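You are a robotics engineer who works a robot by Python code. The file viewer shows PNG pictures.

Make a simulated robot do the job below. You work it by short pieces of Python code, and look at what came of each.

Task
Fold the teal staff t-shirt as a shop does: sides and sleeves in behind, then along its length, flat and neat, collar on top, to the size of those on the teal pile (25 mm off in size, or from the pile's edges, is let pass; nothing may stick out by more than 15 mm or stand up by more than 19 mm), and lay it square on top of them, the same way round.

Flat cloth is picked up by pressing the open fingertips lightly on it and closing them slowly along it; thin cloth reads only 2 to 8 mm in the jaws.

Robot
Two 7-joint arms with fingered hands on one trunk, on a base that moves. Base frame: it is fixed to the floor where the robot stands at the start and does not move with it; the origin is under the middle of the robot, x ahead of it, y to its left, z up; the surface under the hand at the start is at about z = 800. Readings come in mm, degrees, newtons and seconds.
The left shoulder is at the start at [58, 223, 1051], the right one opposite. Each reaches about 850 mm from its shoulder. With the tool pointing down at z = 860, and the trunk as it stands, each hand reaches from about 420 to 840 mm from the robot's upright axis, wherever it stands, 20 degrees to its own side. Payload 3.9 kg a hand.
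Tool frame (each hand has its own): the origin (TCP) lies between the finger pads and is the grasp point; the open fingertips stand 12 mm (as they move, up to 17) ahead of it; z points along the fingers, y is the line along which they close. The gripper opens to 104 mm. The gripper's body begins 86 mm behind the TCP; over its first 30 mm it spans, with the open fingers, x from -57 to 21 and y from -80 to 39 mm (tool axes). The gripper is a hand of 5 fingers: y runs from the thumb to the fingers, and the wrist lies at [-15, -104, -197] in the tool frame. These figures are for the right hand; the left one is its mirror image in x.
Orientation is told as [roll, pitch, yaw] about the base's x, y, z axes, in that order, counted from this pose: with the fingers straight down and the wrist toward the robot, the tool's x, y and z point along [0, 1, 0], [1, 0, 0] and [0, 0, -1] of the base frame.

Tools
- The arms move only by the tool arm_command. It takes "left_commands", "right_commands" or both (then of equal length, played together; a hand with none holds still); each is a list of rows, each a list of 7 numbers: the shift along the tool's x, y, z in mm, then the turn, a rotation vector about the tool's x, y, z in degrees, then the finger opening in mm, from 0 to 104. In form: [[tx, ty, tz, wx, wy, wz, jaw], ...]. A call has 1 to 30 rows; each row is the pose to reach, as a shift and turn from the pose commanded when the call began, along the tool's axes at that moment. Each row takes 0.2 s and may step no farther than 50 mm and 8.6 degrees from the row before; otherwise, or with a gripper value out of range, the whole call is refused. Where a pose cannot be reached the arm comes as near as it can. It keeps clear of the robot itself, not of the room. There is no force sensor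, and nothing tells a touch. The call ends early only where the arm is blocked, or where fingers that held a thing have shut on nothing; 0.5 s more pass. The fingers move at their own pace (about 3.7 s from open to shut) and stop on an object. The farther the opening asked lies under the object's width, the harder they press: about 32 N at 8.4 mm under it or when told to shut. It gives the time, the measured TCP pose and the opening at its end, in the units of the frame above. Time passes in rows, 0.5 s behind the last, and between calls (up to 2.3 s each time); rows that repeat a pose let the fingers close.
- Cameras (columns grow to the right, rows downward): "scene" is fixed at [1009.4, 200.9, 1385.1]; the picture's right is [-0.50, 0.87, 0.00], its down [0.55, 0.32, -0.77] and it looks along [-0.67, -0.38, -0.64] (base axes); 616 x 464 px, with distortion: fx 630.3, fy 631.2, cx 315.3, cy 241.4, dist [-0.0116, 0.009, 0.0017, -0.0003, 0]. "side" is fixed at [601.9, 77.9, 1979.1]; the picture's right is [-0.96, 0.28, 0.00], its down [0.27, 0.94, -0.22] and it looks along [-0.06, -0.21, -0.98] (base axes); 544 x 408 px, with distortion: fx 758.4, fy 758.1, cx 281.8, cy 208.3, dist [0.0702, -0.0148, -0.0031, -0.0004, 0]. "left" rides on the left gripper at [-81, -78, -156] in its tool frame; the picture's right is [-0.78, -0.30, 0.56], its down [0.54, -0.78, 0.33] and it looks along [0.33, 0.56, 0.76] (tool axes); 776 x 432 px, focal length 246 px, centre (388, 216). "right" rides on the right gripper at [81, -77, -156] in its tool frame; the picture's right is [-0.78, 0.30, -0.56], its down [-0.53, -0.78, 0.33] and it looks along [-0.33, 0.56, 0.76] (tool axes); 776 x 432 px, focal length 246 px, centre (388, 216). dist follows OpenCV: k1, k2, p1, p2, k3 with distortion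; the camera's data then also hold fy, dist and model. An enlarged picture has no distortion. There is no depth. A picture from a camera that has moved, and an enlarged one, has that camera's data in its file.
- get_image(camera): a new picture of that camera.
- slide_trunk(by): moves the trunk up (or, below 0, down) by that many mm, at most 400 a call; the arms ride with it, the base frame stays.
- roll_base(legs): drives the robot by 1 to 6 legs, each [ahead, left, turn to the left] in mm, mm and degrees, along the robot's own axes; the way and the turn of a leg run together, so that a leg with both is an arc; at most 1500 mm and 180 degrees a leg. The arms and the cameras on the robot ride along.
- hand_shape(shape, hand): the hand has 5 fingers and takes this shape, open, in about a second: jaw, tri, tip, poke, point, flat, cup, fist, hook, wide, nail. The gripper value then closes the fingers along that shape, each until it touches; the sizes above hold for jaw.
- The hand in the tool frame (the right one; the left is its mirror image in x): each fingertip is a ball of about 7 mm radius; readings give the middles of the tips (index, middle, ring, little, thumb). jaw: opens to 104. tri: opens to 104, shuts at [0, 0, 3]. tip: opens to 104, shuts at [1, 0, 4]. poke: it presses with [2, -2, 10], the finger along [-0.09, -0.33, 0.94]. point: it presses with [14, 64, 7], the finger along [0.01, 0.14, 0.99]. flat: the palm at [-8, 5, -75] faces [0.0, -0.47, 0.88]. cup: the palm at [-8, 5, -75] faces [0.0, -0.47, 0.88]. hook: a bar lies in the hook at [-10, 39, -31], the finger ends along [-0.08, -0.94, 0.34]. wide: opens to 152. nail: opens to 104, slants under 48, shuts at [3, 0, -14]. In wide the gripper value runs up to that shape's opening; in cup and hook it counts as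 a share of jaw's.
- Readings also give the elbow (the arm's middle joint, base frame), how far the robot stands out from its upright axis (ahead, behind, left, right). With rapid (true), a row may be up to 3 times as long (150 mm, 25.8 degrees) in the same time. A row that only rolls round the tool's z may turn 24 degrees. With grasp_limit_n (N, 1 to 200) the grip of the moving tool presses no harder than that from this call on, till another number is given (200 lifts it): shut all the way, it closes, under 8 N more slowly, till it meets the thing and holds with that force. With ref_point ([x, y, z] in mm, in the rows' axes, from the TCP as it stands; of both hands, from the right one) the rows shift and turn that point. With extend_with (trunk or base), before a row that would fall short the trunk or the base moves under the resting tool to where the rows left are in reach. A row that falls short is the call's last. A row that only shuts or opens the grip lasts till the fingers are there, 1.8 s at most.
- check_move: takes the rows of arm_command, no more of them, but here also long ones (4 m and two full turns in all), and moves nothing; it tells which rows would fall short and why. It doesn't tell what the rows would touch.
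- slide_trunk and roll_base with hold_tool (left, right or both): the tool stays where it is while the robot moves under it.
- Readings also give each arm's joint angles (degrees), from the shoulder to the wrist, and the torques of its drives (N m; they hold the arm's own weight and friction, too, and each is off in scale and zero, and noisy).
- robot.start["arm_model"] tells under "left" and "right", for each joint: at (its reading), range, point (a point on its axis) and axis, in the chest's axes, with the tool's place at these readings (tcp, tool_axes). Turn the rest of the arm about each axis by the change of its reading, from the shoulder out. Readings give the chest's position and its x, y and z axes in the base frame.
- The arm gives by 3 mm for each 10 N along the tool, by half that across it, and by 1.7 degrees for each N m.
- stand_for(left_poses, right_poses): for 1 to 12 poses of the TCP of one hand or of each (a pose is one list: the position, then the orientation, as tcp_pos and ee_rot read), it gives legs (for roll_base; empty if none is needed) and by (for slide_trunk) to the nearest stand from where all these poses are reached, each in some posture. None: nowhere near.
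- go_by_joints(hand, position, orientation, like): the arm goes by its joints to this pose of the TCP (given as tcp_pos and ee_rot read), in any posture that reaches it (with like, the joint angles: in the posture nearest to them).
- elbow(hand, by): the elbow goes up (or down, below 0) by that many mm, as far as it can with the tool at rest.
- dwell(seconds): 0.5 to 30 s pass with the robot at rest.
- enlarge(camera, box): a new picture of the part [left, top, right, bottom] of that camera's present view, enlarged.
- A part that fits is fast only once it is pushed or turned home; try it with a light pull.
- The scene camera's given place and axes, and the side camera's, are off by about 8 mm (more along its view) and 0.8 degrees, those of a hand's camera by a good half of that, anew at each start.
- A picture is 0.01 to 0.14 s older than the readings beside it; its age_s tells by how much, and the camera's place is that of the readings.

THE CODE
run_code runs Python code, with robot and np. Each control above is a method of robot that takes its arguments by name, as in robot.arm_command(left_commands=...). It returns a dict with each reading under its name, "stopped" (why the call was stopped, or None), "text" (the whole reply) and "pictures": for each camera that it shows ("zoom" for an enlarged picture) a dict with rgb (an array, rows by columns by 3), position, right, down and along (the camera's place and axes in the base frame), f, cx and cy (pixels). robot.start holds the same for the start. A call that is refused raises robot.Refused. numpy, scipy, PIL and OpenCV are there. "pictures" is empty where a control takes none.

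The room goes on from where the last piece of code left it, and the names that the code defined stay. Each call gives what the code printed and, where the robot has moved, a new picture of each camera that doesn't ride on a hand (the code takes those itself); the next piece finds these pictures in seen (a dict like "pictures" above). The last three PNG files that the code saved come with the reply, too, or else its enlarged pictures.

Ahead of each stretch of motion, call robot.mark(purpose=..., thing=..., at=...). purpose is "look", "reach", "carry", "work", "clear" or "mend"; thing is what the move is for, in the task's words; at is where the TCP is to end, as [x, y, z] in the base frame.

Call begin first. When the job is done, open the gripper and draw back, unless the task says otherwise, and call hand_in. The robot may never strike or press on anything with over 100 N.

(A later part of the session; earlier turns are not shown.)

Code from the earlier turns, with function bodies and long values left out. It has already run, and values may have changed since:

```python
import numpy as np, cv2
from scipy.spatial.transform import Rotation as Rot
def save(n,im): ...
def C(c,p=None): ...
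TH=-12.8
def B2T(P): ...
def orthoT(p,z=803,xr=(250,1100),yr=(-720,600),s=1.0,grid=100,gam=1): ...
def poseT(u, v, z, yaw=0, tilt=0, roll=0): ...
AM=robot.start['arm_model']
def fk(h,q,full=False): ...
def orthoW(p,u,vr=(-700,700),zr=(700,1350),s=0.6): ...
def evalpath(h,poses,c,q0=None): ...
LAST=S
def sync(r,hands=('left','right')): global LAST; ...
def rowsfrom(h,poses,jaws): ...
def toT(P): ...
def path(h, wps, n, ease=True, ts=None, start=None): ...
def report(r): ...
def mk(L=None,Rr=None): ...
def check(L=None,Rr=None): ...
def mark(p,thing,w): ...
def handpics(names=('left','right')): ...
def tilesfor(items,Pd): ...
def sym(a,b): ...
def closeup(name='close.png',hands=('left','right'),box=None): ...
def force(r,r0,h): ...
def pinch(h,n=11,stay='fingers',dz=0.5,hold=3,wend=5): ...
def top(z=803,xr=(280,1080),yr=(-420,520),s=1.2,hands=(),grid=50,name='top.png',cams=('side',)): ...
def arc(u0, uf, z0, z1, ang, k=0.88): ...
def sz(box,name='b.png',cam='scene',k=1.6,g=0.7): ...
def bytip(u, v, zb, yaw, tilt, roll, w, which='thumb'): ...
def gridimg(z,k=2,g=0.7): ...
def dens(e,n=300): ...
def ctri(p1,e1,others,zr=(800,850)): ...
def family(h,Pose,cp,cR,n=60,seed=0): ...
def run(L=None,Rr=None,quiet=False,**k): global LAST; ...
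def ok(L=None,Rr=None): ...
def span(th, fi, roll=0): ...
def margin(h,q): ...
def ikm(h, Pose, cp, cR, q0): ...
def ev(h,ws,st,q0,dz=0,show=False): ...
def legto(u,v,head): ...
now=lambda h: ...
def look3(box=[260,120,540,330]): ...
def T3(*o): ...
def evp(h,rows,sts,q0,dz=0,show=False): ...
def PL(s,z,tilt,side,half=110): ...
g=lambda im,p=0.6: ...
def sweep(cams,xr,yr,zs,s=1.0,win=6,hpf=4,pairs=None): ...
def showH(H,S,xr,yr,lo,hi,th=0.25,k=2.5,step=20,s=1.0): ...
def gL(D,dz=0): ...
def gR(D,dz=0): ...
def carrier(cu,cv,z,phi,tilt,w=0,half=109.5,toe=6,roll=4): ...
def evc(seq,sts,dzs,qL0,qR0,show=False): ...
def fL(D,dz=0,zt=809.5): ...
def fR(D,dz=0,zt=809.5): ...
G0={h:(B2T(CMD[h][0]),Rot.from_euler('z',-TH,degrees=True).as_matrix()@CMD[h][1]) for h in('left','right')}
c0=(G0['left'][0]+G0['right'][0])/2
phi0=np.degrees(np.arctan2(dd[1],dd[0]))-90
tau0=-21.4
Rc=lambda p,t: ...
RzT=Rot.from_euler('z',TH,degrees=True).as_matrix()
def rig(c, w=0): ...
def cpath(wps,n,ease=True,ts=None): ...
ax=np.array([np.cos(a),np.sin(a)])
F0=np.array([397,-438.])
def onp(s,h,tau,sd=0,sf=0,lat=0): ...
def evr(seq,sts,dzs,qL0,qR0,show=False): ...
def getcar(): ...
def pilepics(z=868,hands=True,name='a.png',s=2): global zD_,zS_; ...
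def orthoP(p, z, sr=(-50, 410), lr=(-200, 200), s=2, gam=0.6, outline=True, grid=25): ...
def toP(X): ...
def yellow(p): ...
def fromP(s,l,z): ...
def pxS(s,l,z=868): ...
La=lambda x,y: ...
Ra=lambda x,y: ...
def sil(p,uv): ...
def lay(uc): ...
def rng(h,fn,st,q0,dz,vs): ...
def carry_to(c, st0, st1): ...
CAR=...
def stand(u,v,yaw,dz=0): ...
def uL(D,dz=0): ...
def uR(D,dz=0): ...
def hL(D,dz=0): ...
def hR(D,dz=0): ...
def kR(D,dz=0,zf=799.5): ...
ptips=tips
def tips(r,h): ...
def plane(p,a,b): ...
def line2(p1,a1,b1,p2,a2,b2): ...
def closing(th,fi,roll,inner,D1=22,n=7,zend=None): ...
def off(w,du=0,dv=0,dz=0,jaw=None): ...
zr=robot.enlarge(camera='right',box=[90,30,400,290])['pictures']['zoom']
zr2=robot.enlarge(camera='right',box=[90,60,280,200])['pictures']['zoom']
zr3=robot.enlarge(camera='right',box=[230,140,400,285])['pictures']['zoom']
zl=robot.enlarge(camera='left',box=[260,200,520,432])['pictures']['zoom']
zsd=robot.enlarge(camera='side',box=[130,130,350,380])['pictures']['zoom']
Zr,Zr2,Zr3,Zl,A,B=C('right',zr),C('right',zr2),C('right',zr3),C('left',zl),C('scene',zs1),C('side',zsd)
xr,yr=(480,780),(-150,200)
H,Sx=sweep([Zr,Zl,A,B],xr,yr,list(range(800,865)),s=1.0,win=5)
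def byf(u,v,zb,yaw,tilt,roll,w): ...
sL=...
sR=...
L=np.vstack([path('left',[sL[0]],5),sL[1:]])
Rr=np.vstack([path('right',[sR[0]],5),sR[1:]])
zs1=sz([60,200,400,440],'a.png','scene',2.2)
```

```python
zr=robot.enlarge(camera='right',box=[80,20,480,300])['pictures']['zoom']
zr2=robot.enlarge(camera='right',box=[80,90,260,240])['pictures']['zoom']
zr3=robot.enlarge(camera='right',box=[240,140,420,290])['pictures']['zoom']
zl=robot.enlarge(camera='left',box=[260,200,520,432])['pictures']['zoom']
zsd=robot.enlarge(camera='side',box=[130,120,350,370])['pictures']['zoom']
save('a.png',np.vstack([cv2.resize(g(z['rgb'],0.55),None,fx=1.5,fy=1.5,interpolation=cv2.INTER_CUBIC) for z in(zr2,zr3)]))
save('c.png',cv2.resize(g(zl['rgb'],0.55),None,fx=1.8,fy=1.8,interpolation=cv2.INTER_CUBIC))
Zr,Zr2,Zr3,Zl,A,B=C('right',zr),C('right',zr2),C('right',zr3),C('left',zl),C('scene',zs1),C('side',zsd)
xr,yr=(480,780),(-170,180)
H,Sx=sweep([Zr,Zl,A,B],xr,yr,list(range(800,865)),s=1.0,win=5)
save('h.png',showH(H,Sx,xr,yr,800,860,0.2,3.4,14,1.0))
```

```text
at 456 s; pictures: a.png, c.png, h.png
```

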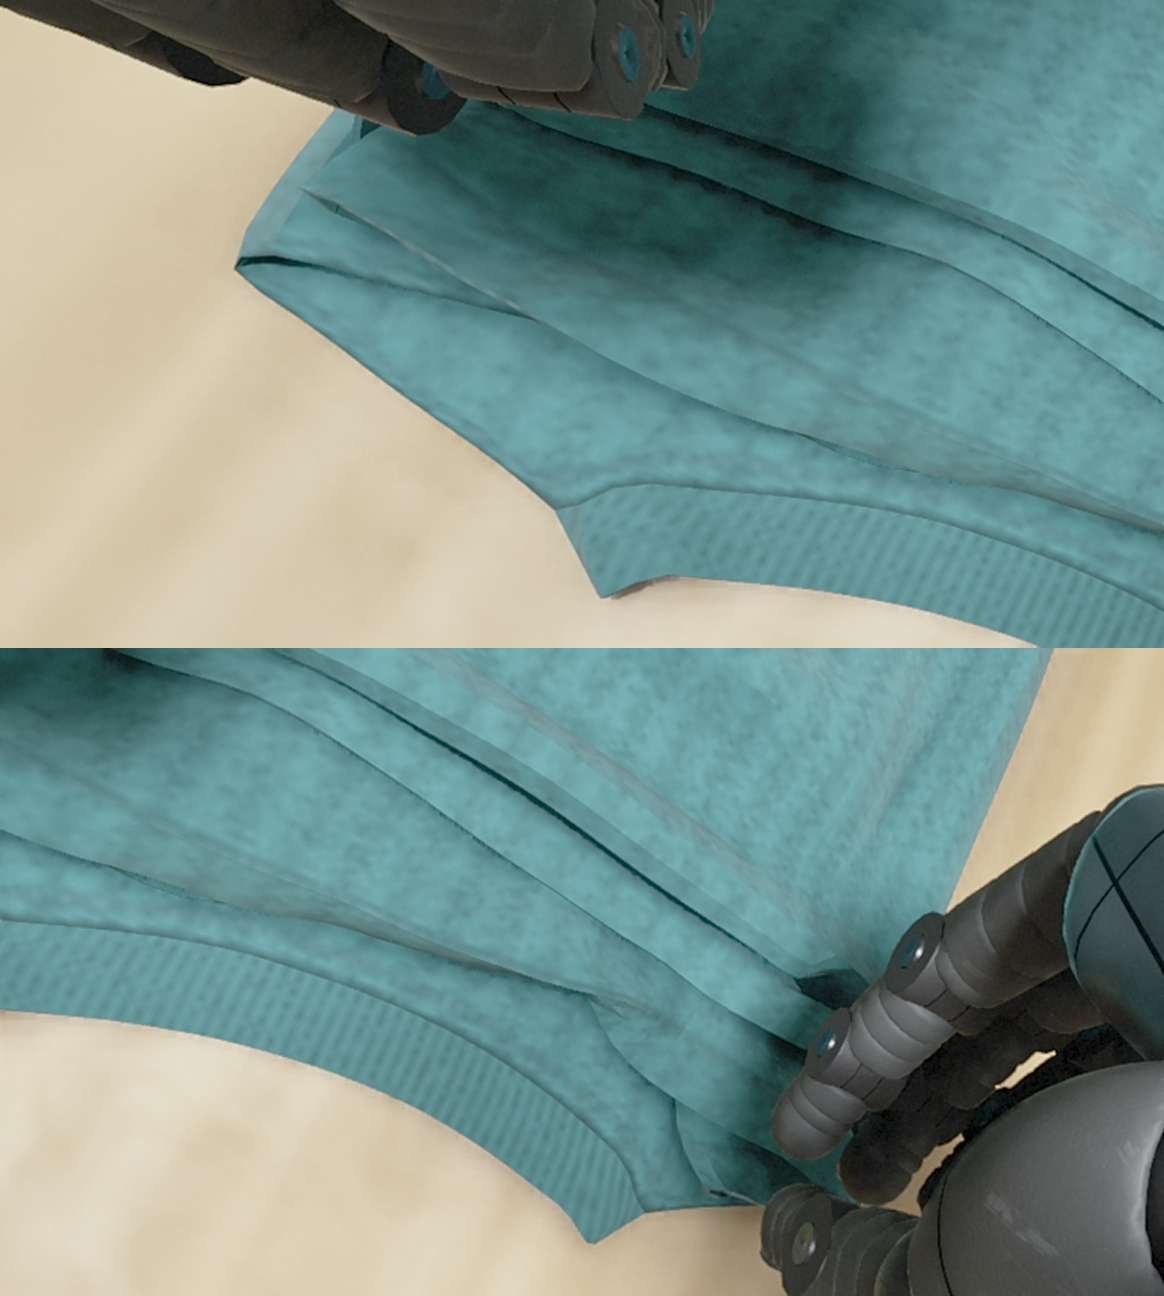

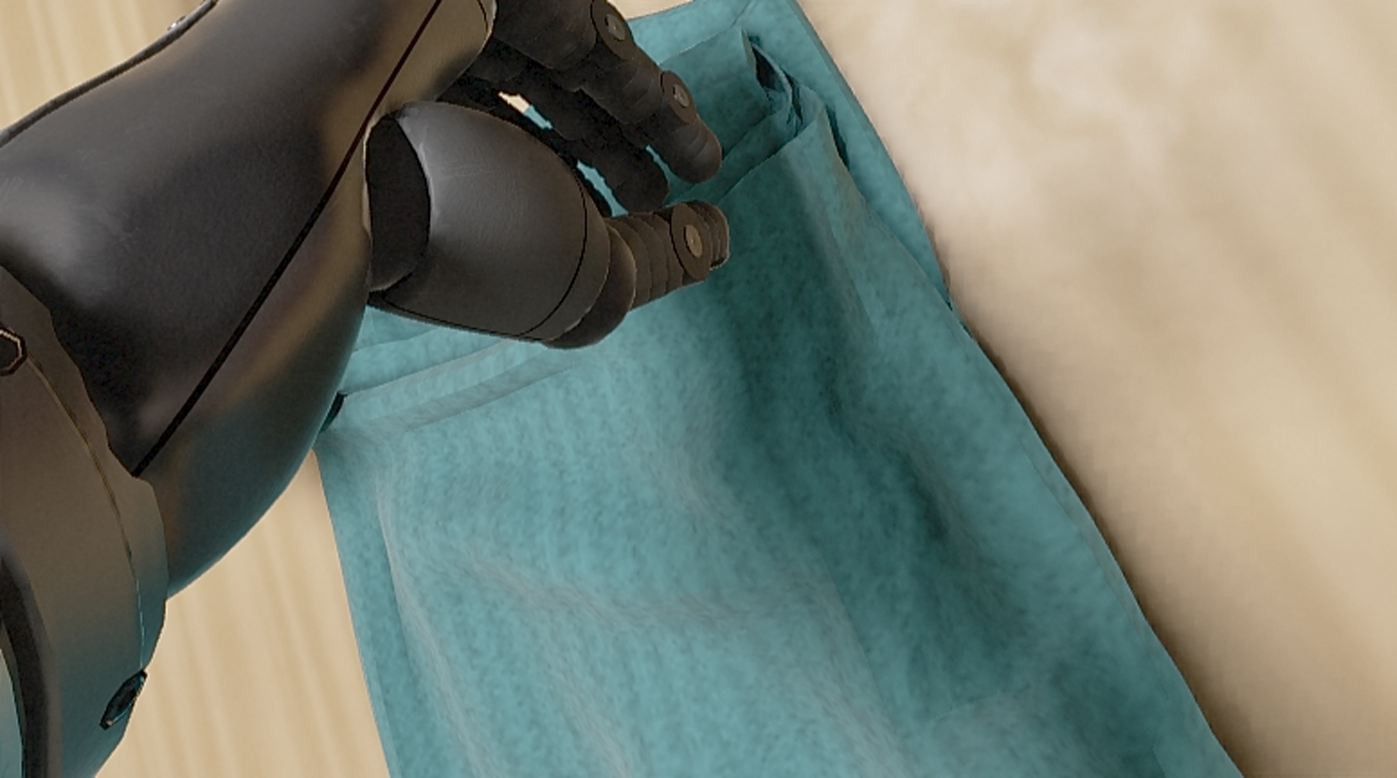

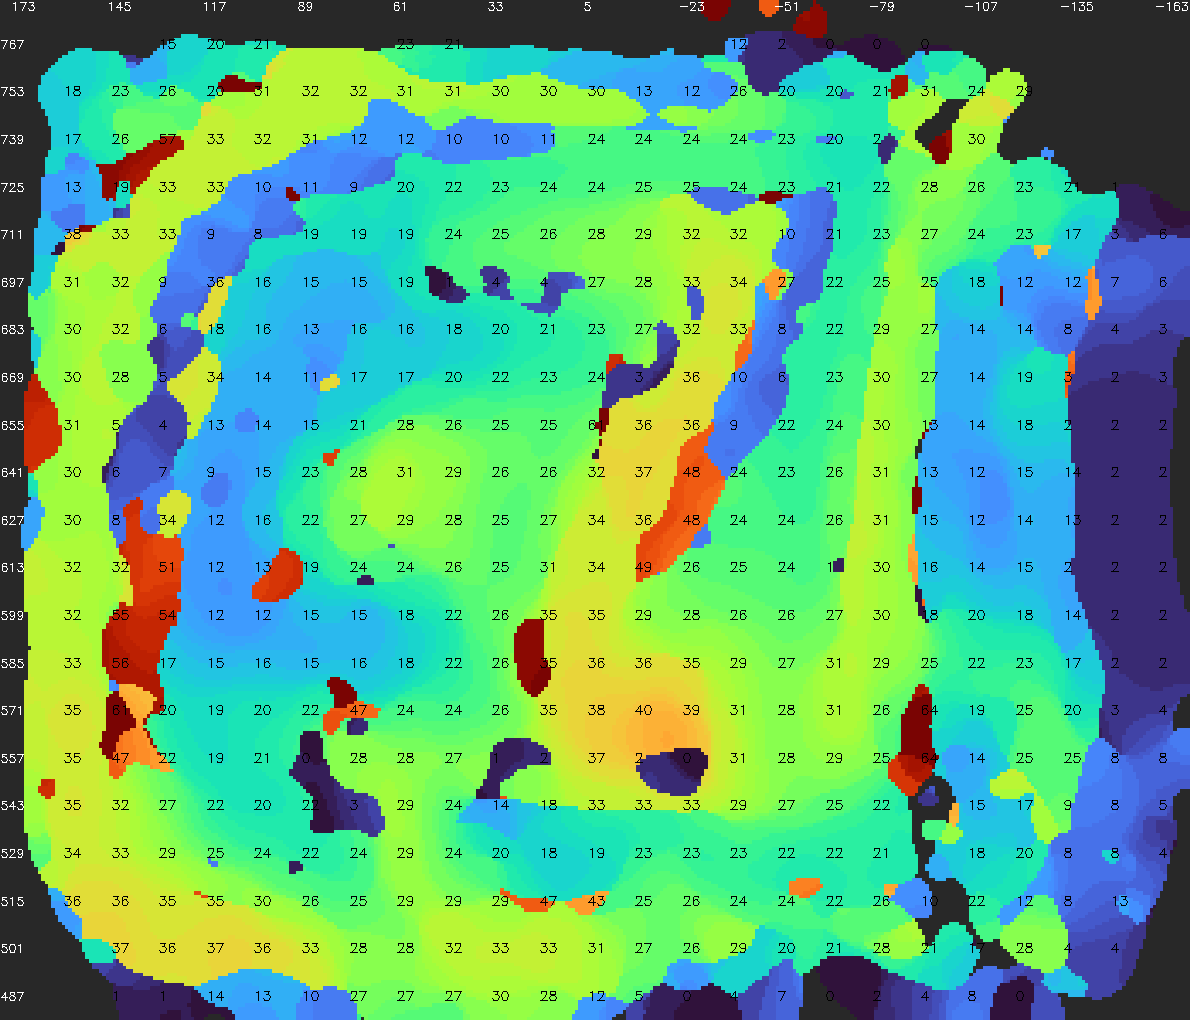

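```python
st=(193.9,-145.3,30.0)
wh=span([560,78,810],[668,78,809],0);print(np.round(wh,1));print(ptips('left',wh))
L=np.vstack([path('left',[[570,30,905,-45,-8,0,60],off(wh,dz=45)],14,ease=False),[off(wh,dz=22),off(wh,dz=8),wh]])
s0=byf(616,-84,838,90,-14,3,4)
Rr=path('right',[[660,-120,885,87,-16,2,4],s0],len(L))
print(np.abs(np.diff(L,axis=0)).max(0).round(1))
print(evp('left',L[::3],[st]*6,LAST['left_joint angles'],200,True))
print(evp('right',Rr[::3],[st]*6,LAST['right_joint angles'],200,True))
print(ok(L,Rr))
def campos(h,row):
    P,R=poseT(*row[:6]);return B2T(P+R@np.array([-81,-78,-156] if h=='left' else [81,-77,-156])).round()
print(campos('left',wh),campos('right',s0))
```

```text
[614.   78.  819.8   0.   -0.2   0.   93. ]
[[667.5  72.  809.6]
 [667.5  89.  808.7]
 [668.5 105.9 812.7]
 [666.1 120.9 831. ]
 [559.5  78.  810.9]]
[ 7.6 17.  23.   7.7  1.3  0.   7.9]
    [520. -64. 901. -85. -17.   0.] [ 72.   6. -95.  92.  82. -67. -30.] elbow [ 354.  224. 1155.] wrist [ 532.  -39. 1068.]
    [542. -16. 904. -68. -13.   0.] [ 71.  14. -92.  93.  80. -62. -21.] elbow [ 325.  260. 1153.] wrist [ 543.   22. 1070.]
    [565.  22. 905. -50.  -9.   0.] [ 70.  20. -89.  94.  74. -57.  -7.] elbow [ 300.  283. 1148.] wrist [ 546.   67. 1068.]
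    [586.  51. 898. -30.  -5.   0.] [ 66.  23. -86.  95.  60. -55.  14.] elbow [ 280.  292. 1132.] wrist [ 544.   92. 1057.]
    [607.  73. 874.  -8.  -1.   0.] [ 59.  23. -82.  94.  40. -58.  39.] elbow [ 267.  281. 1098.] wrist [ 542.   97. 1029.]
    [614.  78. 828.   0.  -0.   0.] [ 53.  20. -82.  88.  29. -56.  47.] elbow [ 263.  262. 1070.] wrist [543.  93. 981.]
0/J2:29 0/J2:37 0/J2:43 0/J2:46 0/J2:46 0/J2:43
    [ 710. -146.  899.   82.  -18.    0.] [  43.   48.  -47.   96. -113.   78.  162.] elbow [ 575. -452. 1096.] wrist [ 723. -169. 1066.]
    [ 694. -138.  896.   84.  -17.    1.] [  30.   36.  -26.   98. -125.   91.  155.] elbow [ 537. -417. 1031.] wrist [ 708. -162. 1063.]
    [ 673. -127.  890.   86.  -17.    2.] [  26.   31.  -22.  100. -129.   95.  153.] elbow [ 519. -403. 1010.] wrist [ 690. -153. 1057.]
    [ 651. -115.  881.   88.  -16.    2.] [  24.   28.  -21.  103. -131.   95.  153.] elbow [ 505. -395.  997.] wrist [ 671. -143. 1047.]
    [ 633. -103.  867.   89.  -15.    3.] [  21.   25.  -21.  103. -134.   94.  152.] elbow [ 489. -387.  984.] wrist [ 654. -134. 1033.]
    [619. -94. 854.  90. -14.   3.] [  19.   23.  -21.  104. -136.   94.  151.] elbow [ 475. -380.  975.] wrist [ 642. -126. 1019.]
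0/J7:10 0/J7:17 0/J7:19 0/J7:19 0/J7:20 0/J7:21
every row is in reach
True
[536.  -3. 976.] [ 543. -128. 1025.]
at 456 s; pictures: scene, side
```

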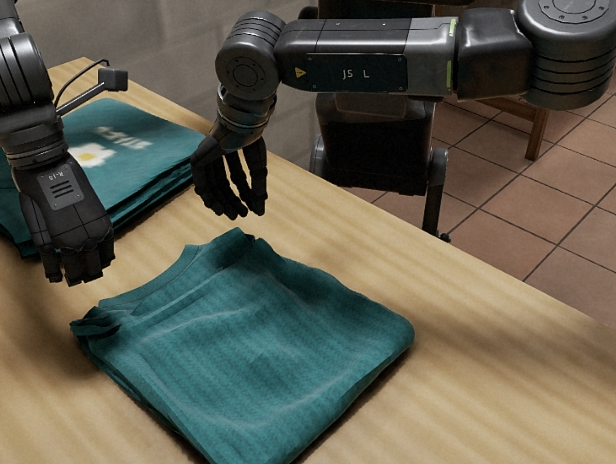

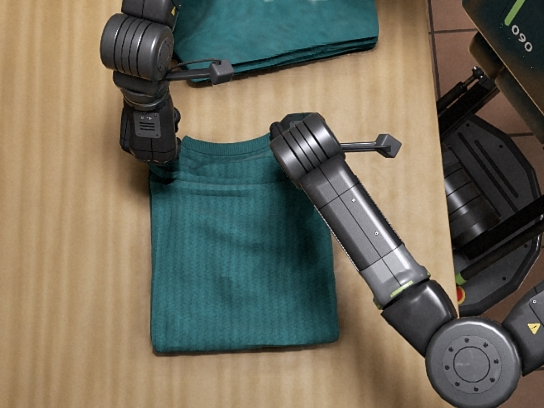

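```python
s0=byf(616,-83,838,92,-5,3,4)
Rr=path('right',[[665,-122,885,89,-7,2,4],s0],len(L))
print(evp('right',Rr[::3],[st]*6,LAST['right_joint angles'],200,True))
sR=np.array([byf(616,v,z,92,-5,3,4) for v,z in[(-83,822),(-83,811),(-84,806.8),(-89,806.5),(-96,806.5),(-104,806.3),(-112,806.3),(-119,806.3),(-122,806.3),(-123,818),(-126,842),(-135,870)]])
Rr=np.vstack([Rr,sR]);L2=np.vstack([L,[wh]*len(sR)])
if ok(L2,Rr):
    mark('work','teal staff t-shirt',sR[8])
    r=run(L2,Rr);print(B2T(r['right_elbow']))
zr=robot.enlarge(camera='right',box=[180,100,480,330])['pictures']['zoom']
save('b.png',cv2.resize(g(zr['rgb'],0.6),None,fx=1.8,fy=1.8,interpolation=cv2.INTER_CUBIC))
zs1=sz([60,200,400,440],'a.png','scene',2.2)
hp=handpics(('left',))
```

```text
[ 711. -146.  899.   83.  -17.    0.] [  44.   49.  -49.   96. -112.   76.  162.] elbow [ 576. -456. 1102.] wrist [ 723. -172. 1066.]
    [ 699. -140.  897.   85.  -13.    1.] [  29.   40.  -27.   98. -120.   85.  154.] elbow [ 539. -439. 1042.] wrist [ 712. -177. 1062.]
    [ 680. -131.  891.   87.   -9.    2.] [  23.   35.  -19.  101. -122.   87.  149.] elbow [ 513. -428. 1013.] wrist [ 697. -178. 1053.]
    [ 659. -119.  882.   89.   -7.    2.] [  20.   33.  -18.  103. -122.   86.  147.] elbow [ 498. -425. 1001.] wrist [ 680. -172. 1042.]
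    [ 638. -106.  868.   91.   -5.    3.] [  18.   31.  -19.  104. -124.   84.  147.] elbow [ 486. -422.  992.] wrist [ 661. -162. 1026.]
    [621. -95. 853.  92.  -5.   3.] [  16.   29.  -20.  105. -126.   82.  147.] elbow [ 475. -418.  984.] wrist [ 645. -152. 1011.]
0/J7:10 0/J7:18 0/J7:23 0/J7:25 0/J7:25 0/J7:25
every row is in reach
t 462.7 stopped None base [ 193.9 -145.3] 30.0 chest [130.7, -190.9, 1256.6]
left meas [613.6  77.8 820.4  -0.1  -0.   -0.1] cmd [614.   78.  819.8   0.   -0.2   0. ] w 90.0 
   tipbottom [808.2 808.7 813.7 827.2 810.4] tq [11.54, -0.54, 8.16, 2.78, -0.2, 0.37, 0.03] q [ 55.  21. -86.  88.  29. -54.  50.]
right meas [ 615.7 -143.5  881.8   92.1   -5.1    2.9] cmd [ 616.5 -144.1  881.8   92.    -5.     3. ] w 3.4 
   tipbottom [871.4 869.6 872.1 883.8 872.3] tq [11.41, 4.41, 5.9, 2.93, 0.32, -0.61, 0.15] q [  51.   64.  -74.  112. -101.   48.  162.]
[ 566.77992605 -513.18370534 1158.        ]
at 463 s; pictures: scene, side, b.png, a.png, left.png
```

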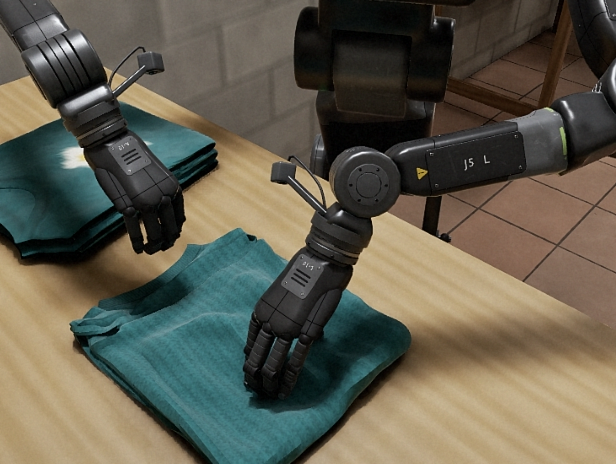

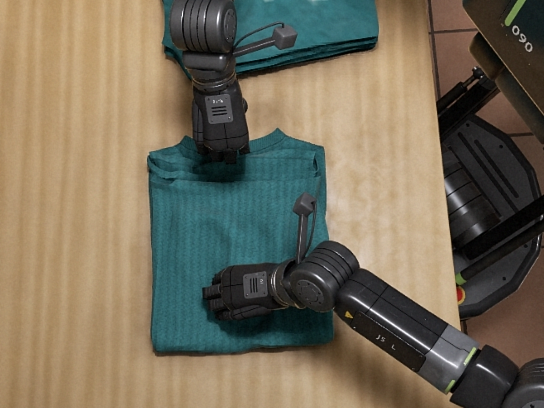

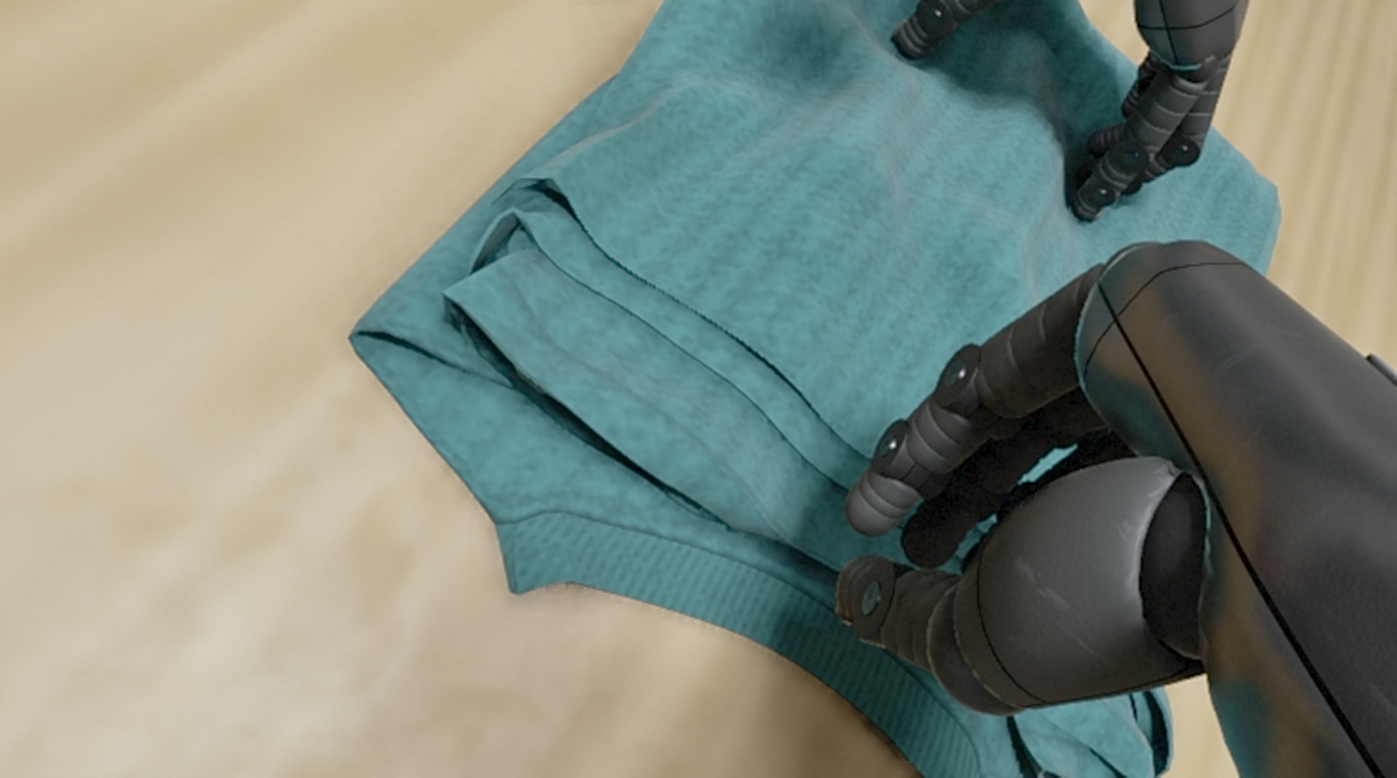

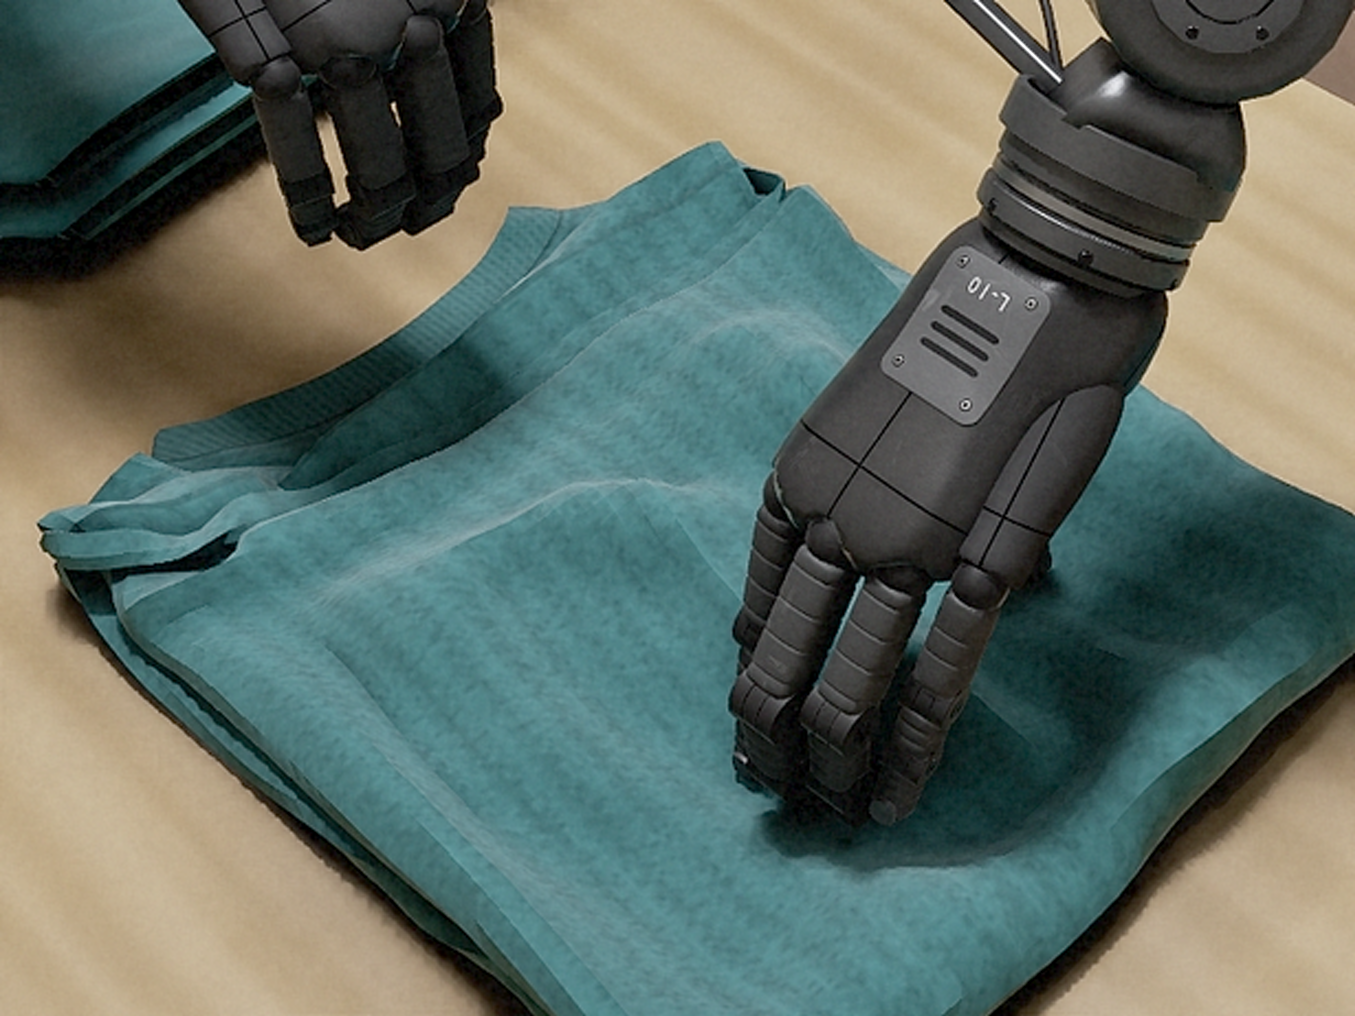

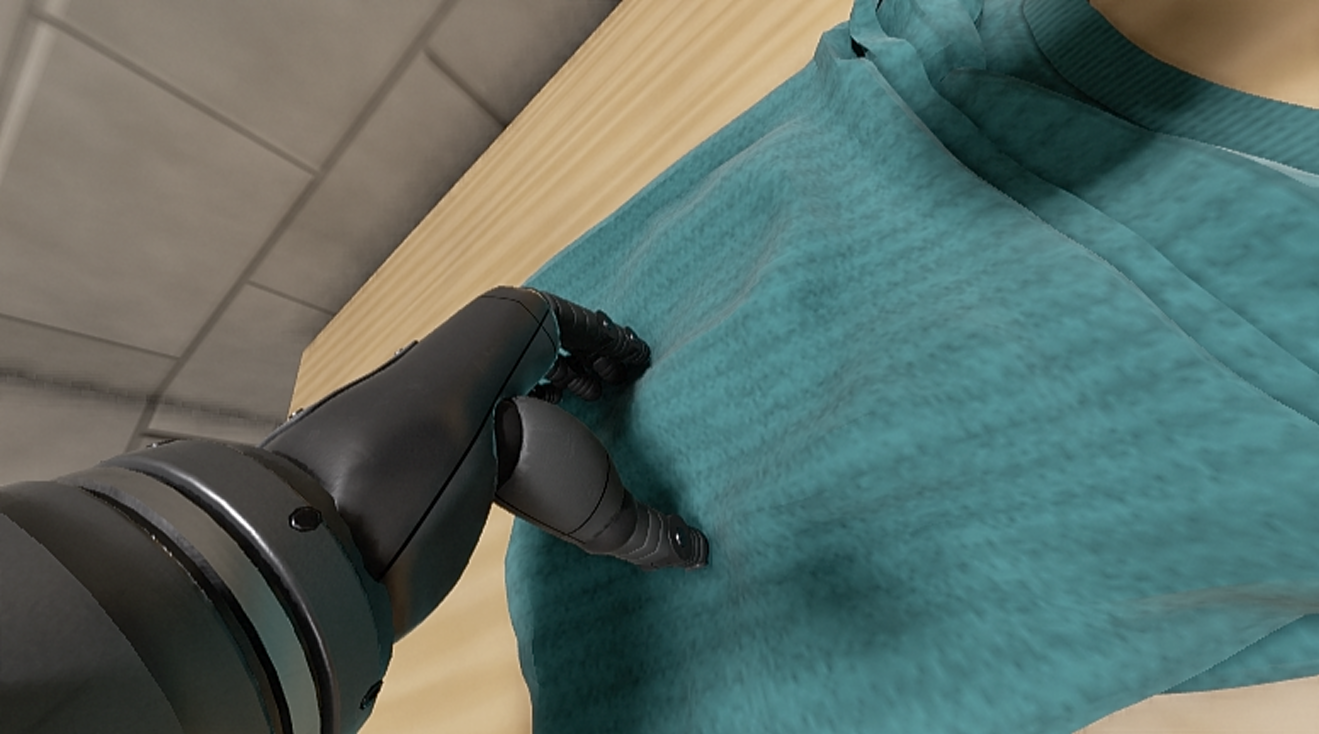

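```python
print(F0,ax)
top(820,(420,820),(-200,280),2)
```

```text
[ 397. -438.] [0.99254615 0.12186934]
at 463 s; pictures: top.png
```

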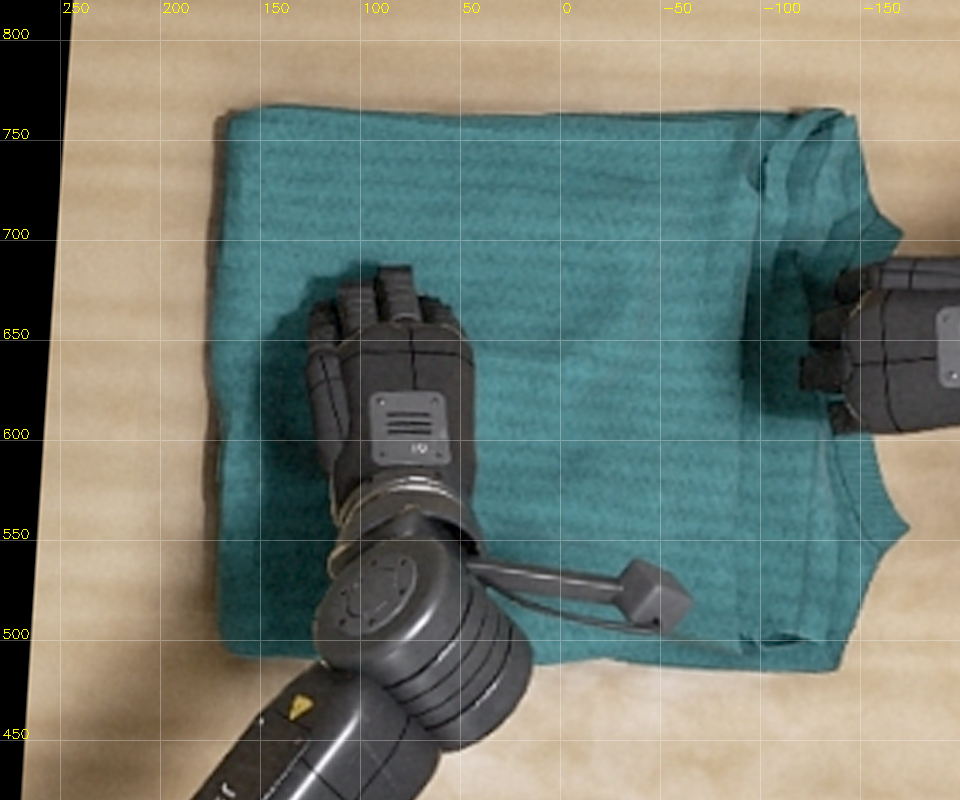

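```python
thL,fiL=[520,-168,798.2],[533,-86,809.5]
thR,fiR=[741,-168,798.2],[730,-86,809.5]
rL,rR=-5,5
cL,cR_=closing(thL,fiL,rL,'fingers',24,10),closing(thR,fiR,rR,'fingers',24,10)
print(np.round(span(thL,fiL,rL),1),np.round(cL[-1],1),np.round(span(thR,fiR,rR),1),np.round(cR_[-1],1))
print(ptips('left',cL[-4]),ptips('right',cR_[-4]))
print(campos('left',cL[-1]),campos('right',cR_[-1]),campos('left',span(thL,fiL,rL)),campos('right',span(thR,fiR,rR)))
```

```text
[ 526.2 -127.4  814.2   81.     8.2   -5.    68.9] [530.7 -99.1 813.9  81.   26.6  -5.    0. ] [ 735.8 -127.4  814.2   97.6    8.3    5.    68.6] [732.  -99.2 813.9  97.6  26.6   5.    0. ]
[[ 538.9  -87.2  809.7]
 [ 522.3  -83.9  808.2]
 [ 506.1  -81.6  811. ]
 [ 489.6  -82.8  821.9]
 [ 529.2 -110.2  798.1]] [[ 724.   -87.1  809.7]
 [ 740.7  -84.1  808.2]
 [ 757.   -82.2  811. ]
 [ 773.4  -83.9  821.9]
 [ 733.3 -110.3  798.1]]
[ 575. -250.  924.] [ 684. -248.  925.] [ 577. -237.  964.] [ 683. -235.  964.]
at 463 s; pictures: none, as the robot has not moved
```

```python
def closing2(th,fi,roll,n=10,D1=24):
    th=np.array(th,float);fi=np.array(fi,float);D0=np.linalg.norm((th-fi)[:2]);rows=[]
    for D in np.linspace(D0,D1,n+1)[1:]:
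        p=fi+(th-fi)*D/D0;k=np.clip((44-D)/20,0,1);p[2]=th[2]+3.5*k;q=fi.copy();q[2]-=1.0*k
        rows.append(span(p,q,roll))
    last=list(rows[-1]);last[6]=0
    return rows+[last]*3
cL,cR_=closing2(thL,fiL,rL),closing2(thR,fiR,rR)
print(np.round(cL[-1],1),np.round(cR_[-1],1))
def setgrasp(PL,PR,tau):
    global G0,c0,phi0,tau0,CAR
    G0={'left':(B2T(PL[0]),RzT.T@PL[1]),'right':(B2T(PR[0]),RzT.T@PR[1])}
    c0=(G0['left'][0]+G0['right'][0])/2;d=G0['left'][0]-G0['right'][0];phi0=(np.degrees(np.arctan2(d[1],d[0]))-90+180)%360-180;tau0=tau
    CAR=np.array([*c0,phi0,tau0,0,0])
setgrasp(poseT(*cL[-1][:6]),poseT(*cR_[-1][:6]),17)
print(CAR,rig(CAR))
qL=LAST['left_joint angles'];qRa=LAST['right_joint angles'];qRb=[60,60,-90,90,110,-40,-30]
for stA in[(190,-250,30),(190,-290,30),(150,-290,30),(170,-330,20)]:
    seq=[[631,-125,850,90,8,0,0],list(CAR),[631,-90,900,90,10,0,0],[625,-90,1030,90,5,0,0],[610,-110,1170,85,0,0,0]]
    print(stA,evr(seq,[stA]*5,[200]*5,qL,qRb))
```

```text
[530.7 -98.7 815.3  81.   17.4  -5.    0. ] [732.  -98.7 815.3  97.6  17.4   5.    0. ]
[631.34816778 -98.71683578 815.30254368  89.98555382  17.           0.           0.        ] [[np.float64(530.7232058208467), np.float64(-98.69146486504411), np.float64(815.3025436806597), np.float64(80.99149625797486), np.float64(17.354024636261336), np.float64(-4.999999999999995), 0], [np.float64(731.973129730533), np.float64(-98.74220668571039), np.float64(815.3025436806597), np.float64(97.64040676102687), np.float64(17.35402463626132), np.float64(4.999999999999995), 0]]
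(190, -250, 30) L 0/J2:5 0/J2:5 0/J2:2 39/J2:1 107/J2:1 | R 0/J5:46 0/J5:39 0/J5:48 0/J5:52 0/J6:43
(190, -290, 30) L 0/J6:7 0/J2:10 0/J2:6 27/J2:1 96/J2:1 | R 0/J5:47 0/J5:40 0/J5:48 0/J5:52 0/J6:44
(150, -290, 30) L 0/J6:4 0/J2:9 0/J2:6 27/J2:1 92/J2:1 | R 0/J4:38 0/J4:12 0/J4:40 0/J5:48 0/J6:42
(170, -330, 20) L 0/J6:9 0/J2:14 0/J2:10 11/J2:1 81/J2:1 | R 8/J4:5 24/J4:5 7/J4:5 0/J2:24 0/J2:32
at 463 s; pictures: none, as the robot has not moved
```

```python
def score(h,rows,sts,q0,dz=200):
    q=np.array(q0,float);ms=[];es=[]
    for w,s in zip(rows,sts):
        c=stand(*s,dz=dz)
        for _ in range(2): q,e=ikm(h,poseT(*w[:6]),*c,q)
        ms.append(margin(h,q).min());es.append(e)
    return round(max(es)),round(min(ms)),q
seq=[[631,-125,850,90,8,0,0],list(CAR),[631,-85,900,90,5,0,0],[631,-70,1030,90,-12,0,0],[625,-70,1160,88,-22,0,0]]
P=[rig(s) for s in seq]
for hd in(30,40,50):
  for u in(150,190):
    for v in(-260,-320,-380):
        s=(u,v,hd);a=score('left',[p[0] for p in P],[s]*5,qL);b=score('right',[p[1] for p in P],[s]*5,qRb)
        print(s,a[:2],b[:2])
```

```text
(150, -260, 30) (110, 1) (0, 17)
(150, -320, 30) (101, 1) (22, 5)
(150, -380, 30) (87, 1) (48, 5)
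(190, -260, 30) (119, 1) (0, 24)
(190, -320, 30) (111, 1) (1, 6)
(190, -380, 30) (100, 1) (29, 5)
(150, -260, 40) (102, 1) (0, 24)
(150, -320, 40) (0, 6) (0, 21)
(150, -380, 40) (0, 10) (22, 5)
(190, -260, 40) (115, 1) (0, 25)
(190, -320, 40) (106, 1) (0, 24)
(190, -380, 40) (94, 1) (3, 5)
(150, -260, 50) (17, 1) (0, 23)
(150, -320, 50) (0, 2) (0, 24)
(150, -380, 50) (0, 8) (0, 20)
(190, -260, 50) (44, 1) (0, 24)
(190, -320, 50) (96, 1) (0, 24)
(190, -380, 50) (0, 8) (0, 25)
at 463 s; pictures: none, as the robot has not moved
```

```python
rs=np.random.RandomState(0)
def sols(h,row,s,dz=200,n=14):
    lo,hi=np.array(AM[h]['range']).T;c=stand(*s,dz=dz);out=[]
    for i in range(n):
        q=lo+(hi-lo)*rs.uniform(0.15,0.85,7)
        for _ in range(4): q,e=ikm(h,poseT(*row[:6]),*c,q)
        if e<1.5 and not any(np.abs(q-o).max()<25 for o,_ in out): out.append((q,margin(h,q).min()))
    for q,m in sorted(out,key=lambda x:-x[1])[:4]:
        pts=fk(h,q,True)[2];print('   ',q.round(),round(m),'elbow',B2T(c[0]+c[1]@pts[3]).round(),'wrist',B2T(c[0]+c[1]@pts[6]).round(),'sh',B2T(c[0]+c[1]@pts[1]).round())
for s in[(170,-340,42)]:
    for c in [list(CAR),[631,-70,1030,90,-12,0,0],[625,-70,1160,88,-22,0,0],[625,-70,1160,88,0,0,0],[600,-30,1160,70,-10,0,0]]:
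        print(s,np.round(c));sols('left',rig(c)[0],s)
```

```text
(170, -340, 42) [631. -99. 815.  90.  17.   0.   0.]
    [ 25. -13. -64.  71. -38. -99.  98.] 10 elbow [ 192. -141.  973.] wrist [ 485. -206.  939.] sh [  29. -167. 1257.]
    [ 23. -13. -62.  71. 140.  98. -83.] 10 elbow [ 189. -146.  972.] wrist [ 485. -206.  939.] sh [  29. -167. 1257.]
    [  68.  -15. -123.   71. -142.   99.  -35.] 8 elbow [ 310.  -52. 1131.] wrist [ 485. -206.  939.] sh [  29. -167. 1257.]
(170, -340, 42) [ 631  -70 1030   90  -12    0    0]
    [ 108.    5. -113.   97. -100.   78.  -44.] 28 elbow [ 256.   52. 1350.] wrist [ 485. -104. 1190.] sh [  29. -167. 1257.]
    [  96.    8. -100.   97.   70.  -90.  133.] 25 elbow [ 251.   73. 1289.] wrist [ 485. -104. 1190.] sh [  29. -167. 1257.]
(170, -340, 42) [ 625  -70 1160   88  -22    0    0]
    [110.  14. -93.  93. -90.  90. -59.] 25 elbow [ 214.   82. 1364.] wrist [ 479.  -71. 1323.] sh [  29. -167. 1257.]
    [ 133.    7. -122.   93.  115.  -65.  115.] 25 elbow [ 198.   16. 1471.] wrist [ 479.  -71. 1323.] sh [  29. -167. 1257.]
    [109.  14. -92.  93.  90. -90. 121.] 25 elbow [ 215.   83. 1362.] wrist [ 479.  -71. 1323.] sh [  29. -167. 1257.]
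(170, -340, 42) [ 625  -70 1160   88    0    0    0]
    [ 127.    2. -112.   97.  -89.   85.  -50.] 25 elbow [ 232.    7. 1447.] wrist [ 477. -132. 1309.] sh [  29. -167. 1257.]
    [ 131.   -0. -116.   97.   95.  -80.  129.] 23 elbow [ 229.  -11. 1466.] wrist [ 477. -132. 1309.] sh [  29. -167. 1257.]
(170, -340, 42) [ 600  -30 1160   70  -10    0    0]
    [ 114.   24. -100.  100.  -97.   81.  -80.] 34 elbow [ 164.  107. 1379.] wrist [ 449.  -17. 1319.] sh [  29. -167. 1257.]
    [ 131.   17. -122.  100.   97.  -62.  100.] 25 elbow [ 158.   58. 1458.] wrist [ 449.  -17. 1319.] sh [  29. -167. 1257.]
    [103.  24. -87. 100.  75. -91.  98.] 24 elbow [ 174.  119. 1328.] wrist [ 449.  -17. 1319.] sh [  29. -167. 1257.]
at 463 s; pictures: none, as the robot has not moved
```

```python
qLp=[90,40,-90,120,40,-50,50];qRp=[90,40,-90,120,40,-50,50]
lay=[onp(15,310,-15),onp(15,262,-15),onp(60,225,-20),onp(130,175,-25),onp(200,110,-30),onp(250,50,-32),onp(270,22,-35)]
P=[rig(s) for s in lay]
print(np.round(P[0],0),np.round(P[-1],0))
for u in(0,40,80,120):
    for v in(-440,):
        s=(u,v+ (u-40)*0.1,5)
        print(s,evr(lay,[s]*7,[200]*7,qLp,qRp))
s=(70,-440,5);print(evr(lay,[s]*7,[200]*7,qLp,qRp,True))
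```

```text
[[ 400. -336. 1159.   -2.  -14.  -10.    0.]
 [ 424. -536. 1159.   15.  -14.    9.    0.]] [[ 653. -305.  871.   -3.  -34.  -14.    0.]
 [ 677. -505.  871.   16.  -34.   12.    0.]]
(0, -444.0, 5) L 0/J4:30 0/J4:28 0/J6:39 0/J6:42 0/J2:35 25/J4:5 50/J4:5 | R 0/J4:30 0/J4:28 0/J6:39 0/J6:41 0/J4:37 29/J4:5 54/J4:5
(40, -440.0, 5) L 0/J4:22 0/J4:20 0/J4:32 0/J6:42 0/J2:43 0/J4:14 24/J4:5 | R 0/J4:22 0/J4:19 0/J4:32 0/J6:42 0/J6:43 3/J4:6 28/J4:5
(80, -436.0, 5) L 0/J4:15 0/J4:12 0/J4:23 0/J4:43 0/J6:46 0/J2:38 0/J4:17 | R 0/J4:14 0/J4:11 0/J4:23 0/J6:43 0/J6:45 0/J2:40 2/J4:6
(120, -432.0, 5) L 0/J4:8 0/J4:4 0/J4:15 0/J4:33 0/J6:48 0/J2:45 0/J2:38 | R 0/J4:6 0/J4:3 0/J4:14 0/J4:34 0/J6:46 0/J2:48 0/J2:40
    [ 400. -336. 1159.   -2.  -14.  -10.] [107.  42. -84. 128.  89. -84.  85.] elbow [ 288.    9. 1333.] wrist [ 369. -294. 1320.]
    [ 400. -336. 1111.   -2.  -14.  -10.] [102.  43. -88. 130.  81. -80.  87.] elbow [ 292.   12. 1309.] wrist [ 369. -294. 1272.]
    [ 444. -331. 1074.   -2.  -19.  -11.] [ 96.  41. -91. 119.  81. -76.  78.] elbow [ 302.    5. 1285.] wrist [ 427. -287. 1237.]
    [ 514. -322. 1024.   -2.  -24.  -12.] [ 90.  35. -93.  99.  83. -72.  63.] elbow [ 324.  -20. 1256.] wrist [ 511. -277. 1187.]
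    [ 583. -314.  959.   -3.  -29.  -13.] [ 83.  25. -93.  72.  88. -69.  46.] elbow [ 352.  -69. 1217.] wrist [ 594. -266. 1122.]
    [ 633. -308.  899.   -3.  -31.  -13.] [ 77.  13. -91.  43.  91. -68.  28.] elbow [ 371. -136. 1181.] wrist [ 650. -260. 1061.]
    [ 653. -305.  871.   -3.  -34.  -14.] [ 74.  -4. -88.   7.  96. -70.   8.] elbow [ 377. -231. 1168.] wrist [ 673. -256. 1033.]
    [ 424. -536. 1159.   15.  -14.    9.] [106.  52. -83. 128.  91. -83.  72.] elbow [ 330. -888. 1318.] wrist [ 403. -582. 1321.]
    [ 424. -536. 1111.   15.  -14.    9.] [100.  53. -87. 131.  83. -79.  74.] elbow [ 331. -891. 1296.] wrist [ 403. -582. 1273.]
    [ 469. -531. 1074.   15.  -19.   10.] [ 95.  49. -90. 119.  83. -76.  66.] elbow [ 350. -873. 1278.] wrist [ 462. -575. 1238.]
    [ 538. -522. 1024.   15.  -24.   11.] [ 89.  40. -92.  98.  85. -73.  54.] elbow [ 379. -835. 1253.] wrist [ 545. -565. 1188.]
    [ 608. -514.  959.   15.  -29.   11.] [ 83.  28. -92.  70.  89. -71.  38.] elbow [ 407. -772. 1217.] wrist [ 629. -554. 1122.]
    [ 657. -507.  899.   16.  -31.   12.] [ 77.  14. -90.  40.  92. -69.  20.] elbow [ 418. -694. 1182.] wrist [ 684. -547. 1062.]
    [ 677. -505.  871.   16.  -34.   12.] [ 74.  -1. -85.   7.  93. -70.   2.] elbow [ 412. -606. 1170.] wrist [ 702. -546. 1035.]
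L 0/J4:16 0/J4:14 0/J4:25 0/J6:43 0/J6:46 0/J2:36 4/J4:5 | R 0/J4:16 0/J4:13 0/J4:25 0/J6:42 0/J6:44 0/J2:37 8/J4:5
at 463 s; pictures: none, as the robot has not moved
```

```python
lay=[onp(18,310,-22),onp(18,262,-22),onp(60,225,-24),onp(130,175,-26),onp(200,110,-28),onp(250,50,-30),onp(270,22,-30)]
for s in[(95,-395,0),(105,-395,0),(100,-400,3)]:
    print(s,evr(lay,[s]*7,[200]*7,qLp,qRp))
    rr=rig(lay[1])[1];c=stand(*s,dz=200);q,e=ikm('right',poseT(*rr[:6]),*c,np.array(qRp,float));print(B2T(c[0]+c[1]@fk('right',q,True)[2][3]).round())
def curstand(): x,y,a=LAST['robot x, y, heading'];return (*B2T([x,y,0])[:2],a-TH)
def virt(row,s):
    c=curstand();da=c[2]-s[2];R2=Rot.from_euler('z',da,degrees=True).as_matrix()[:2,:2];d=R2@(np.array(row[:2])-s[:2])
    return [c[0]+d[0],c[1]+d[1],row[2],row[3]+da,*row[4:]]
S2=(100,-397,1)
for S1 in[(170,-340,42),(170,-380,48),(170,-300,35)]:
    cT=carry_to(lay[0],S1,S2);print(S1,np.round(cT))
    seq=[[631,-125,900,90,5,0,0],[631,-127,816,90,8,0,0],list(CAR),[631,-85,900,90,5,0,0],[625,-75,1030,88,-10,0,0],[600,-75,1130,80,-18,0,0],[540,-85,1160,62,-20,0,0],cT]
    PL=[virt([600,50,930,10,0,0,0],(193.9,-145.3,30))]+[virt(rig(c)[0],S1) for c in seq]+[virt(rig(c)[0],S2) for c in lay]
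    PR=[virt([700,-100,930,92,0,0,0],(193.9,-145.3,30))]+[virt(rig(c)[1],S1) for c in seq]+[virt(rig(c)[1],S2) for c in lay]
    ok(np.array(PL),np.array(PR))
```

```text
(95, -395, 0) L 0/J4:16 0/J4:13 0/J4:21 0/J4:37 0/J6:49 0/J2:45 0/J2:41 | R 0/J4:20 0/J4:17 0/J4:26 0/J6:42 0/J6:46 0/J2:41 0/J4:32
[ 309. -873. 1293.]
(105, -395, 0) L 0/J4:15 0/J4:11 0/J4:19 0/J4:35 0/J3:49 0/J2:47 0/J2:43 | R 0/J4:18 0/J4:15 0/J4:24 0/J4:41 0/J6:46 0/J2:43 0/J2:37
[ 316. -876. 1294.]
(100, -400, 3) L 0/J4:17 0/J4:14 0/J4:22 0/J4:38 0/J6:49 0/J2:42 0/J2:37 | R 0/J4:16 0/J4:13 0/J4:22 0/J4:40 0/J6:47 0/J2:47 0/J2:41
[ 324. -878. 1293.]
(170, -340, 42) [ 433. -163. 1159.   48.  -22.    0.    0.]
right hand would fall short: row 8, 9, 10, 11, 12, 13, 14, 15, 16 (row 8: joint 3, 7 at its end (1 is at the shoulder); short by 28.0 mm and 6.0 degrees; another posture of the arm reaches the last pose; with extend_with the robot looks for a place from which the rows are in reach)
(170, -380, 48) [ 413. -176. 1159.   54.  -22.    0.    0.]
right hand would fall short: row 8, 9, 10, 11, 12, 13, 14, 15, 16 (row 8: joint 3, 7 at its end (1 is at the shoulder); short by 40.0 mm and 8.0 degrees; another posture of the arm reaches the last pose; with extend_with the robot looks for a place from which the rows are in reach)
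(170, -300, 35) [ 453. -156. 1159.   41.  -22.    0.    0.]
right hand would fall short: row 8, 9, 10, 11, 12, 13, 14, 15, 16 (row 8: joint 3, 7 at its end (1 is at the shoulder); short by 11.0 mm and 3.0 degrees; another posture of the arm reaches the last pose; with extend_with the robot looks for a place from which the rows are in reach)
at 463 s; pictures: scene, side
```

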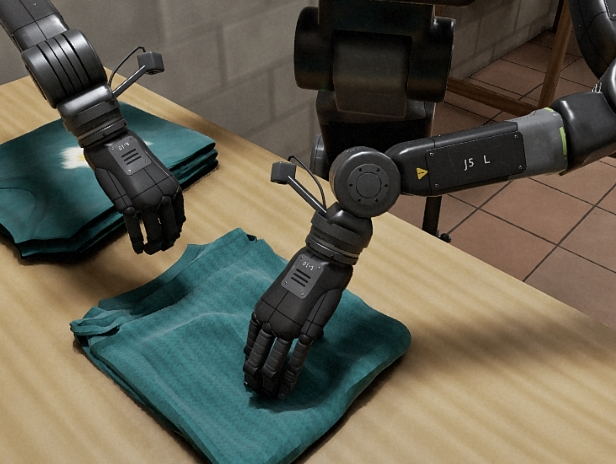

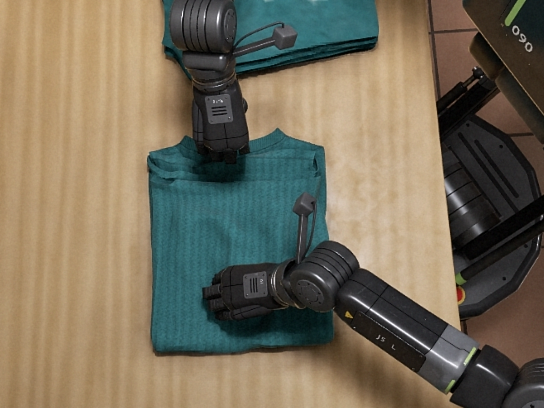

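```python
L=np.vstack([[off(wh,dz=8),off(wh,dz=28)],path('left',[[590,75,900,12,0,-2,84],[545,60,950,38,0,-4,72]],7,start=off(wh,dz=28))])
Rr=path('right',[[700,-130,930,92,0,3,35],[770,-90,965,90,2,4,66]],9)
if ok(L,Rr):
    mark('clear','teal staff t-shirt',L[-1])
    r=run(L,Rr)
def hmap(xr=(480,780),yr=(-180,180),cams=None,name='h.png',lo=800,hi=860,zs=None):
    H,Sx=sweep(cams,xr,yr,zs or list(range(lo,hi+5)),s=1.0,win=5)
    save(name,showH(H,Sx,xr,yr,lo,hi,0.2,3.3,14,1.0));return H,Sx
def zc(cam,box): return C(cam,robot.enlarge(camera=cam,box=box)['pictures']['zoom'])
hp=handpics()
cams=[C('left',hp['left']),C('right',hp['right']),zc('scene',[60,200,430,464]),zc('side',[130,120,350,370])]
H,Sx=hmap(cams=cams)
```

```text
every row is in reach
t 465.2 stopped None base [ 193.9 -145.3] 30.0 chest [131.3, -190.7, 1257.1]
left meas [544.7  60.6 950.2  38.2   0.2  -4.2] cmd [545.  60. 950.  38.  -0.  -4.] w 71.8 
   tipbottom [938.7 938.3 941.4 953.1 939.8] tq [11.36, -1.77, 8.0, 2.07, -0.39, 0.05, 0.0] q [  55.   19.  -76.  116.   22. -103.   90.]
right meas [769.5 -88.8 964.7  90.2   1.9   4.1] cmd [770. -90. 965.  90.   2.   4.] w 64.4 
   tipbottom [956.1 954.1 957.1 968.6 953.6] tq [15.58, 3.61, 6.42, 2.73, 0.36, -0.74, 0.27] q [ 63.  50. -66.  79. -80.  61. 139.]
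at 465 s; pictures: scene, side, left.png, right.png, h.png
```

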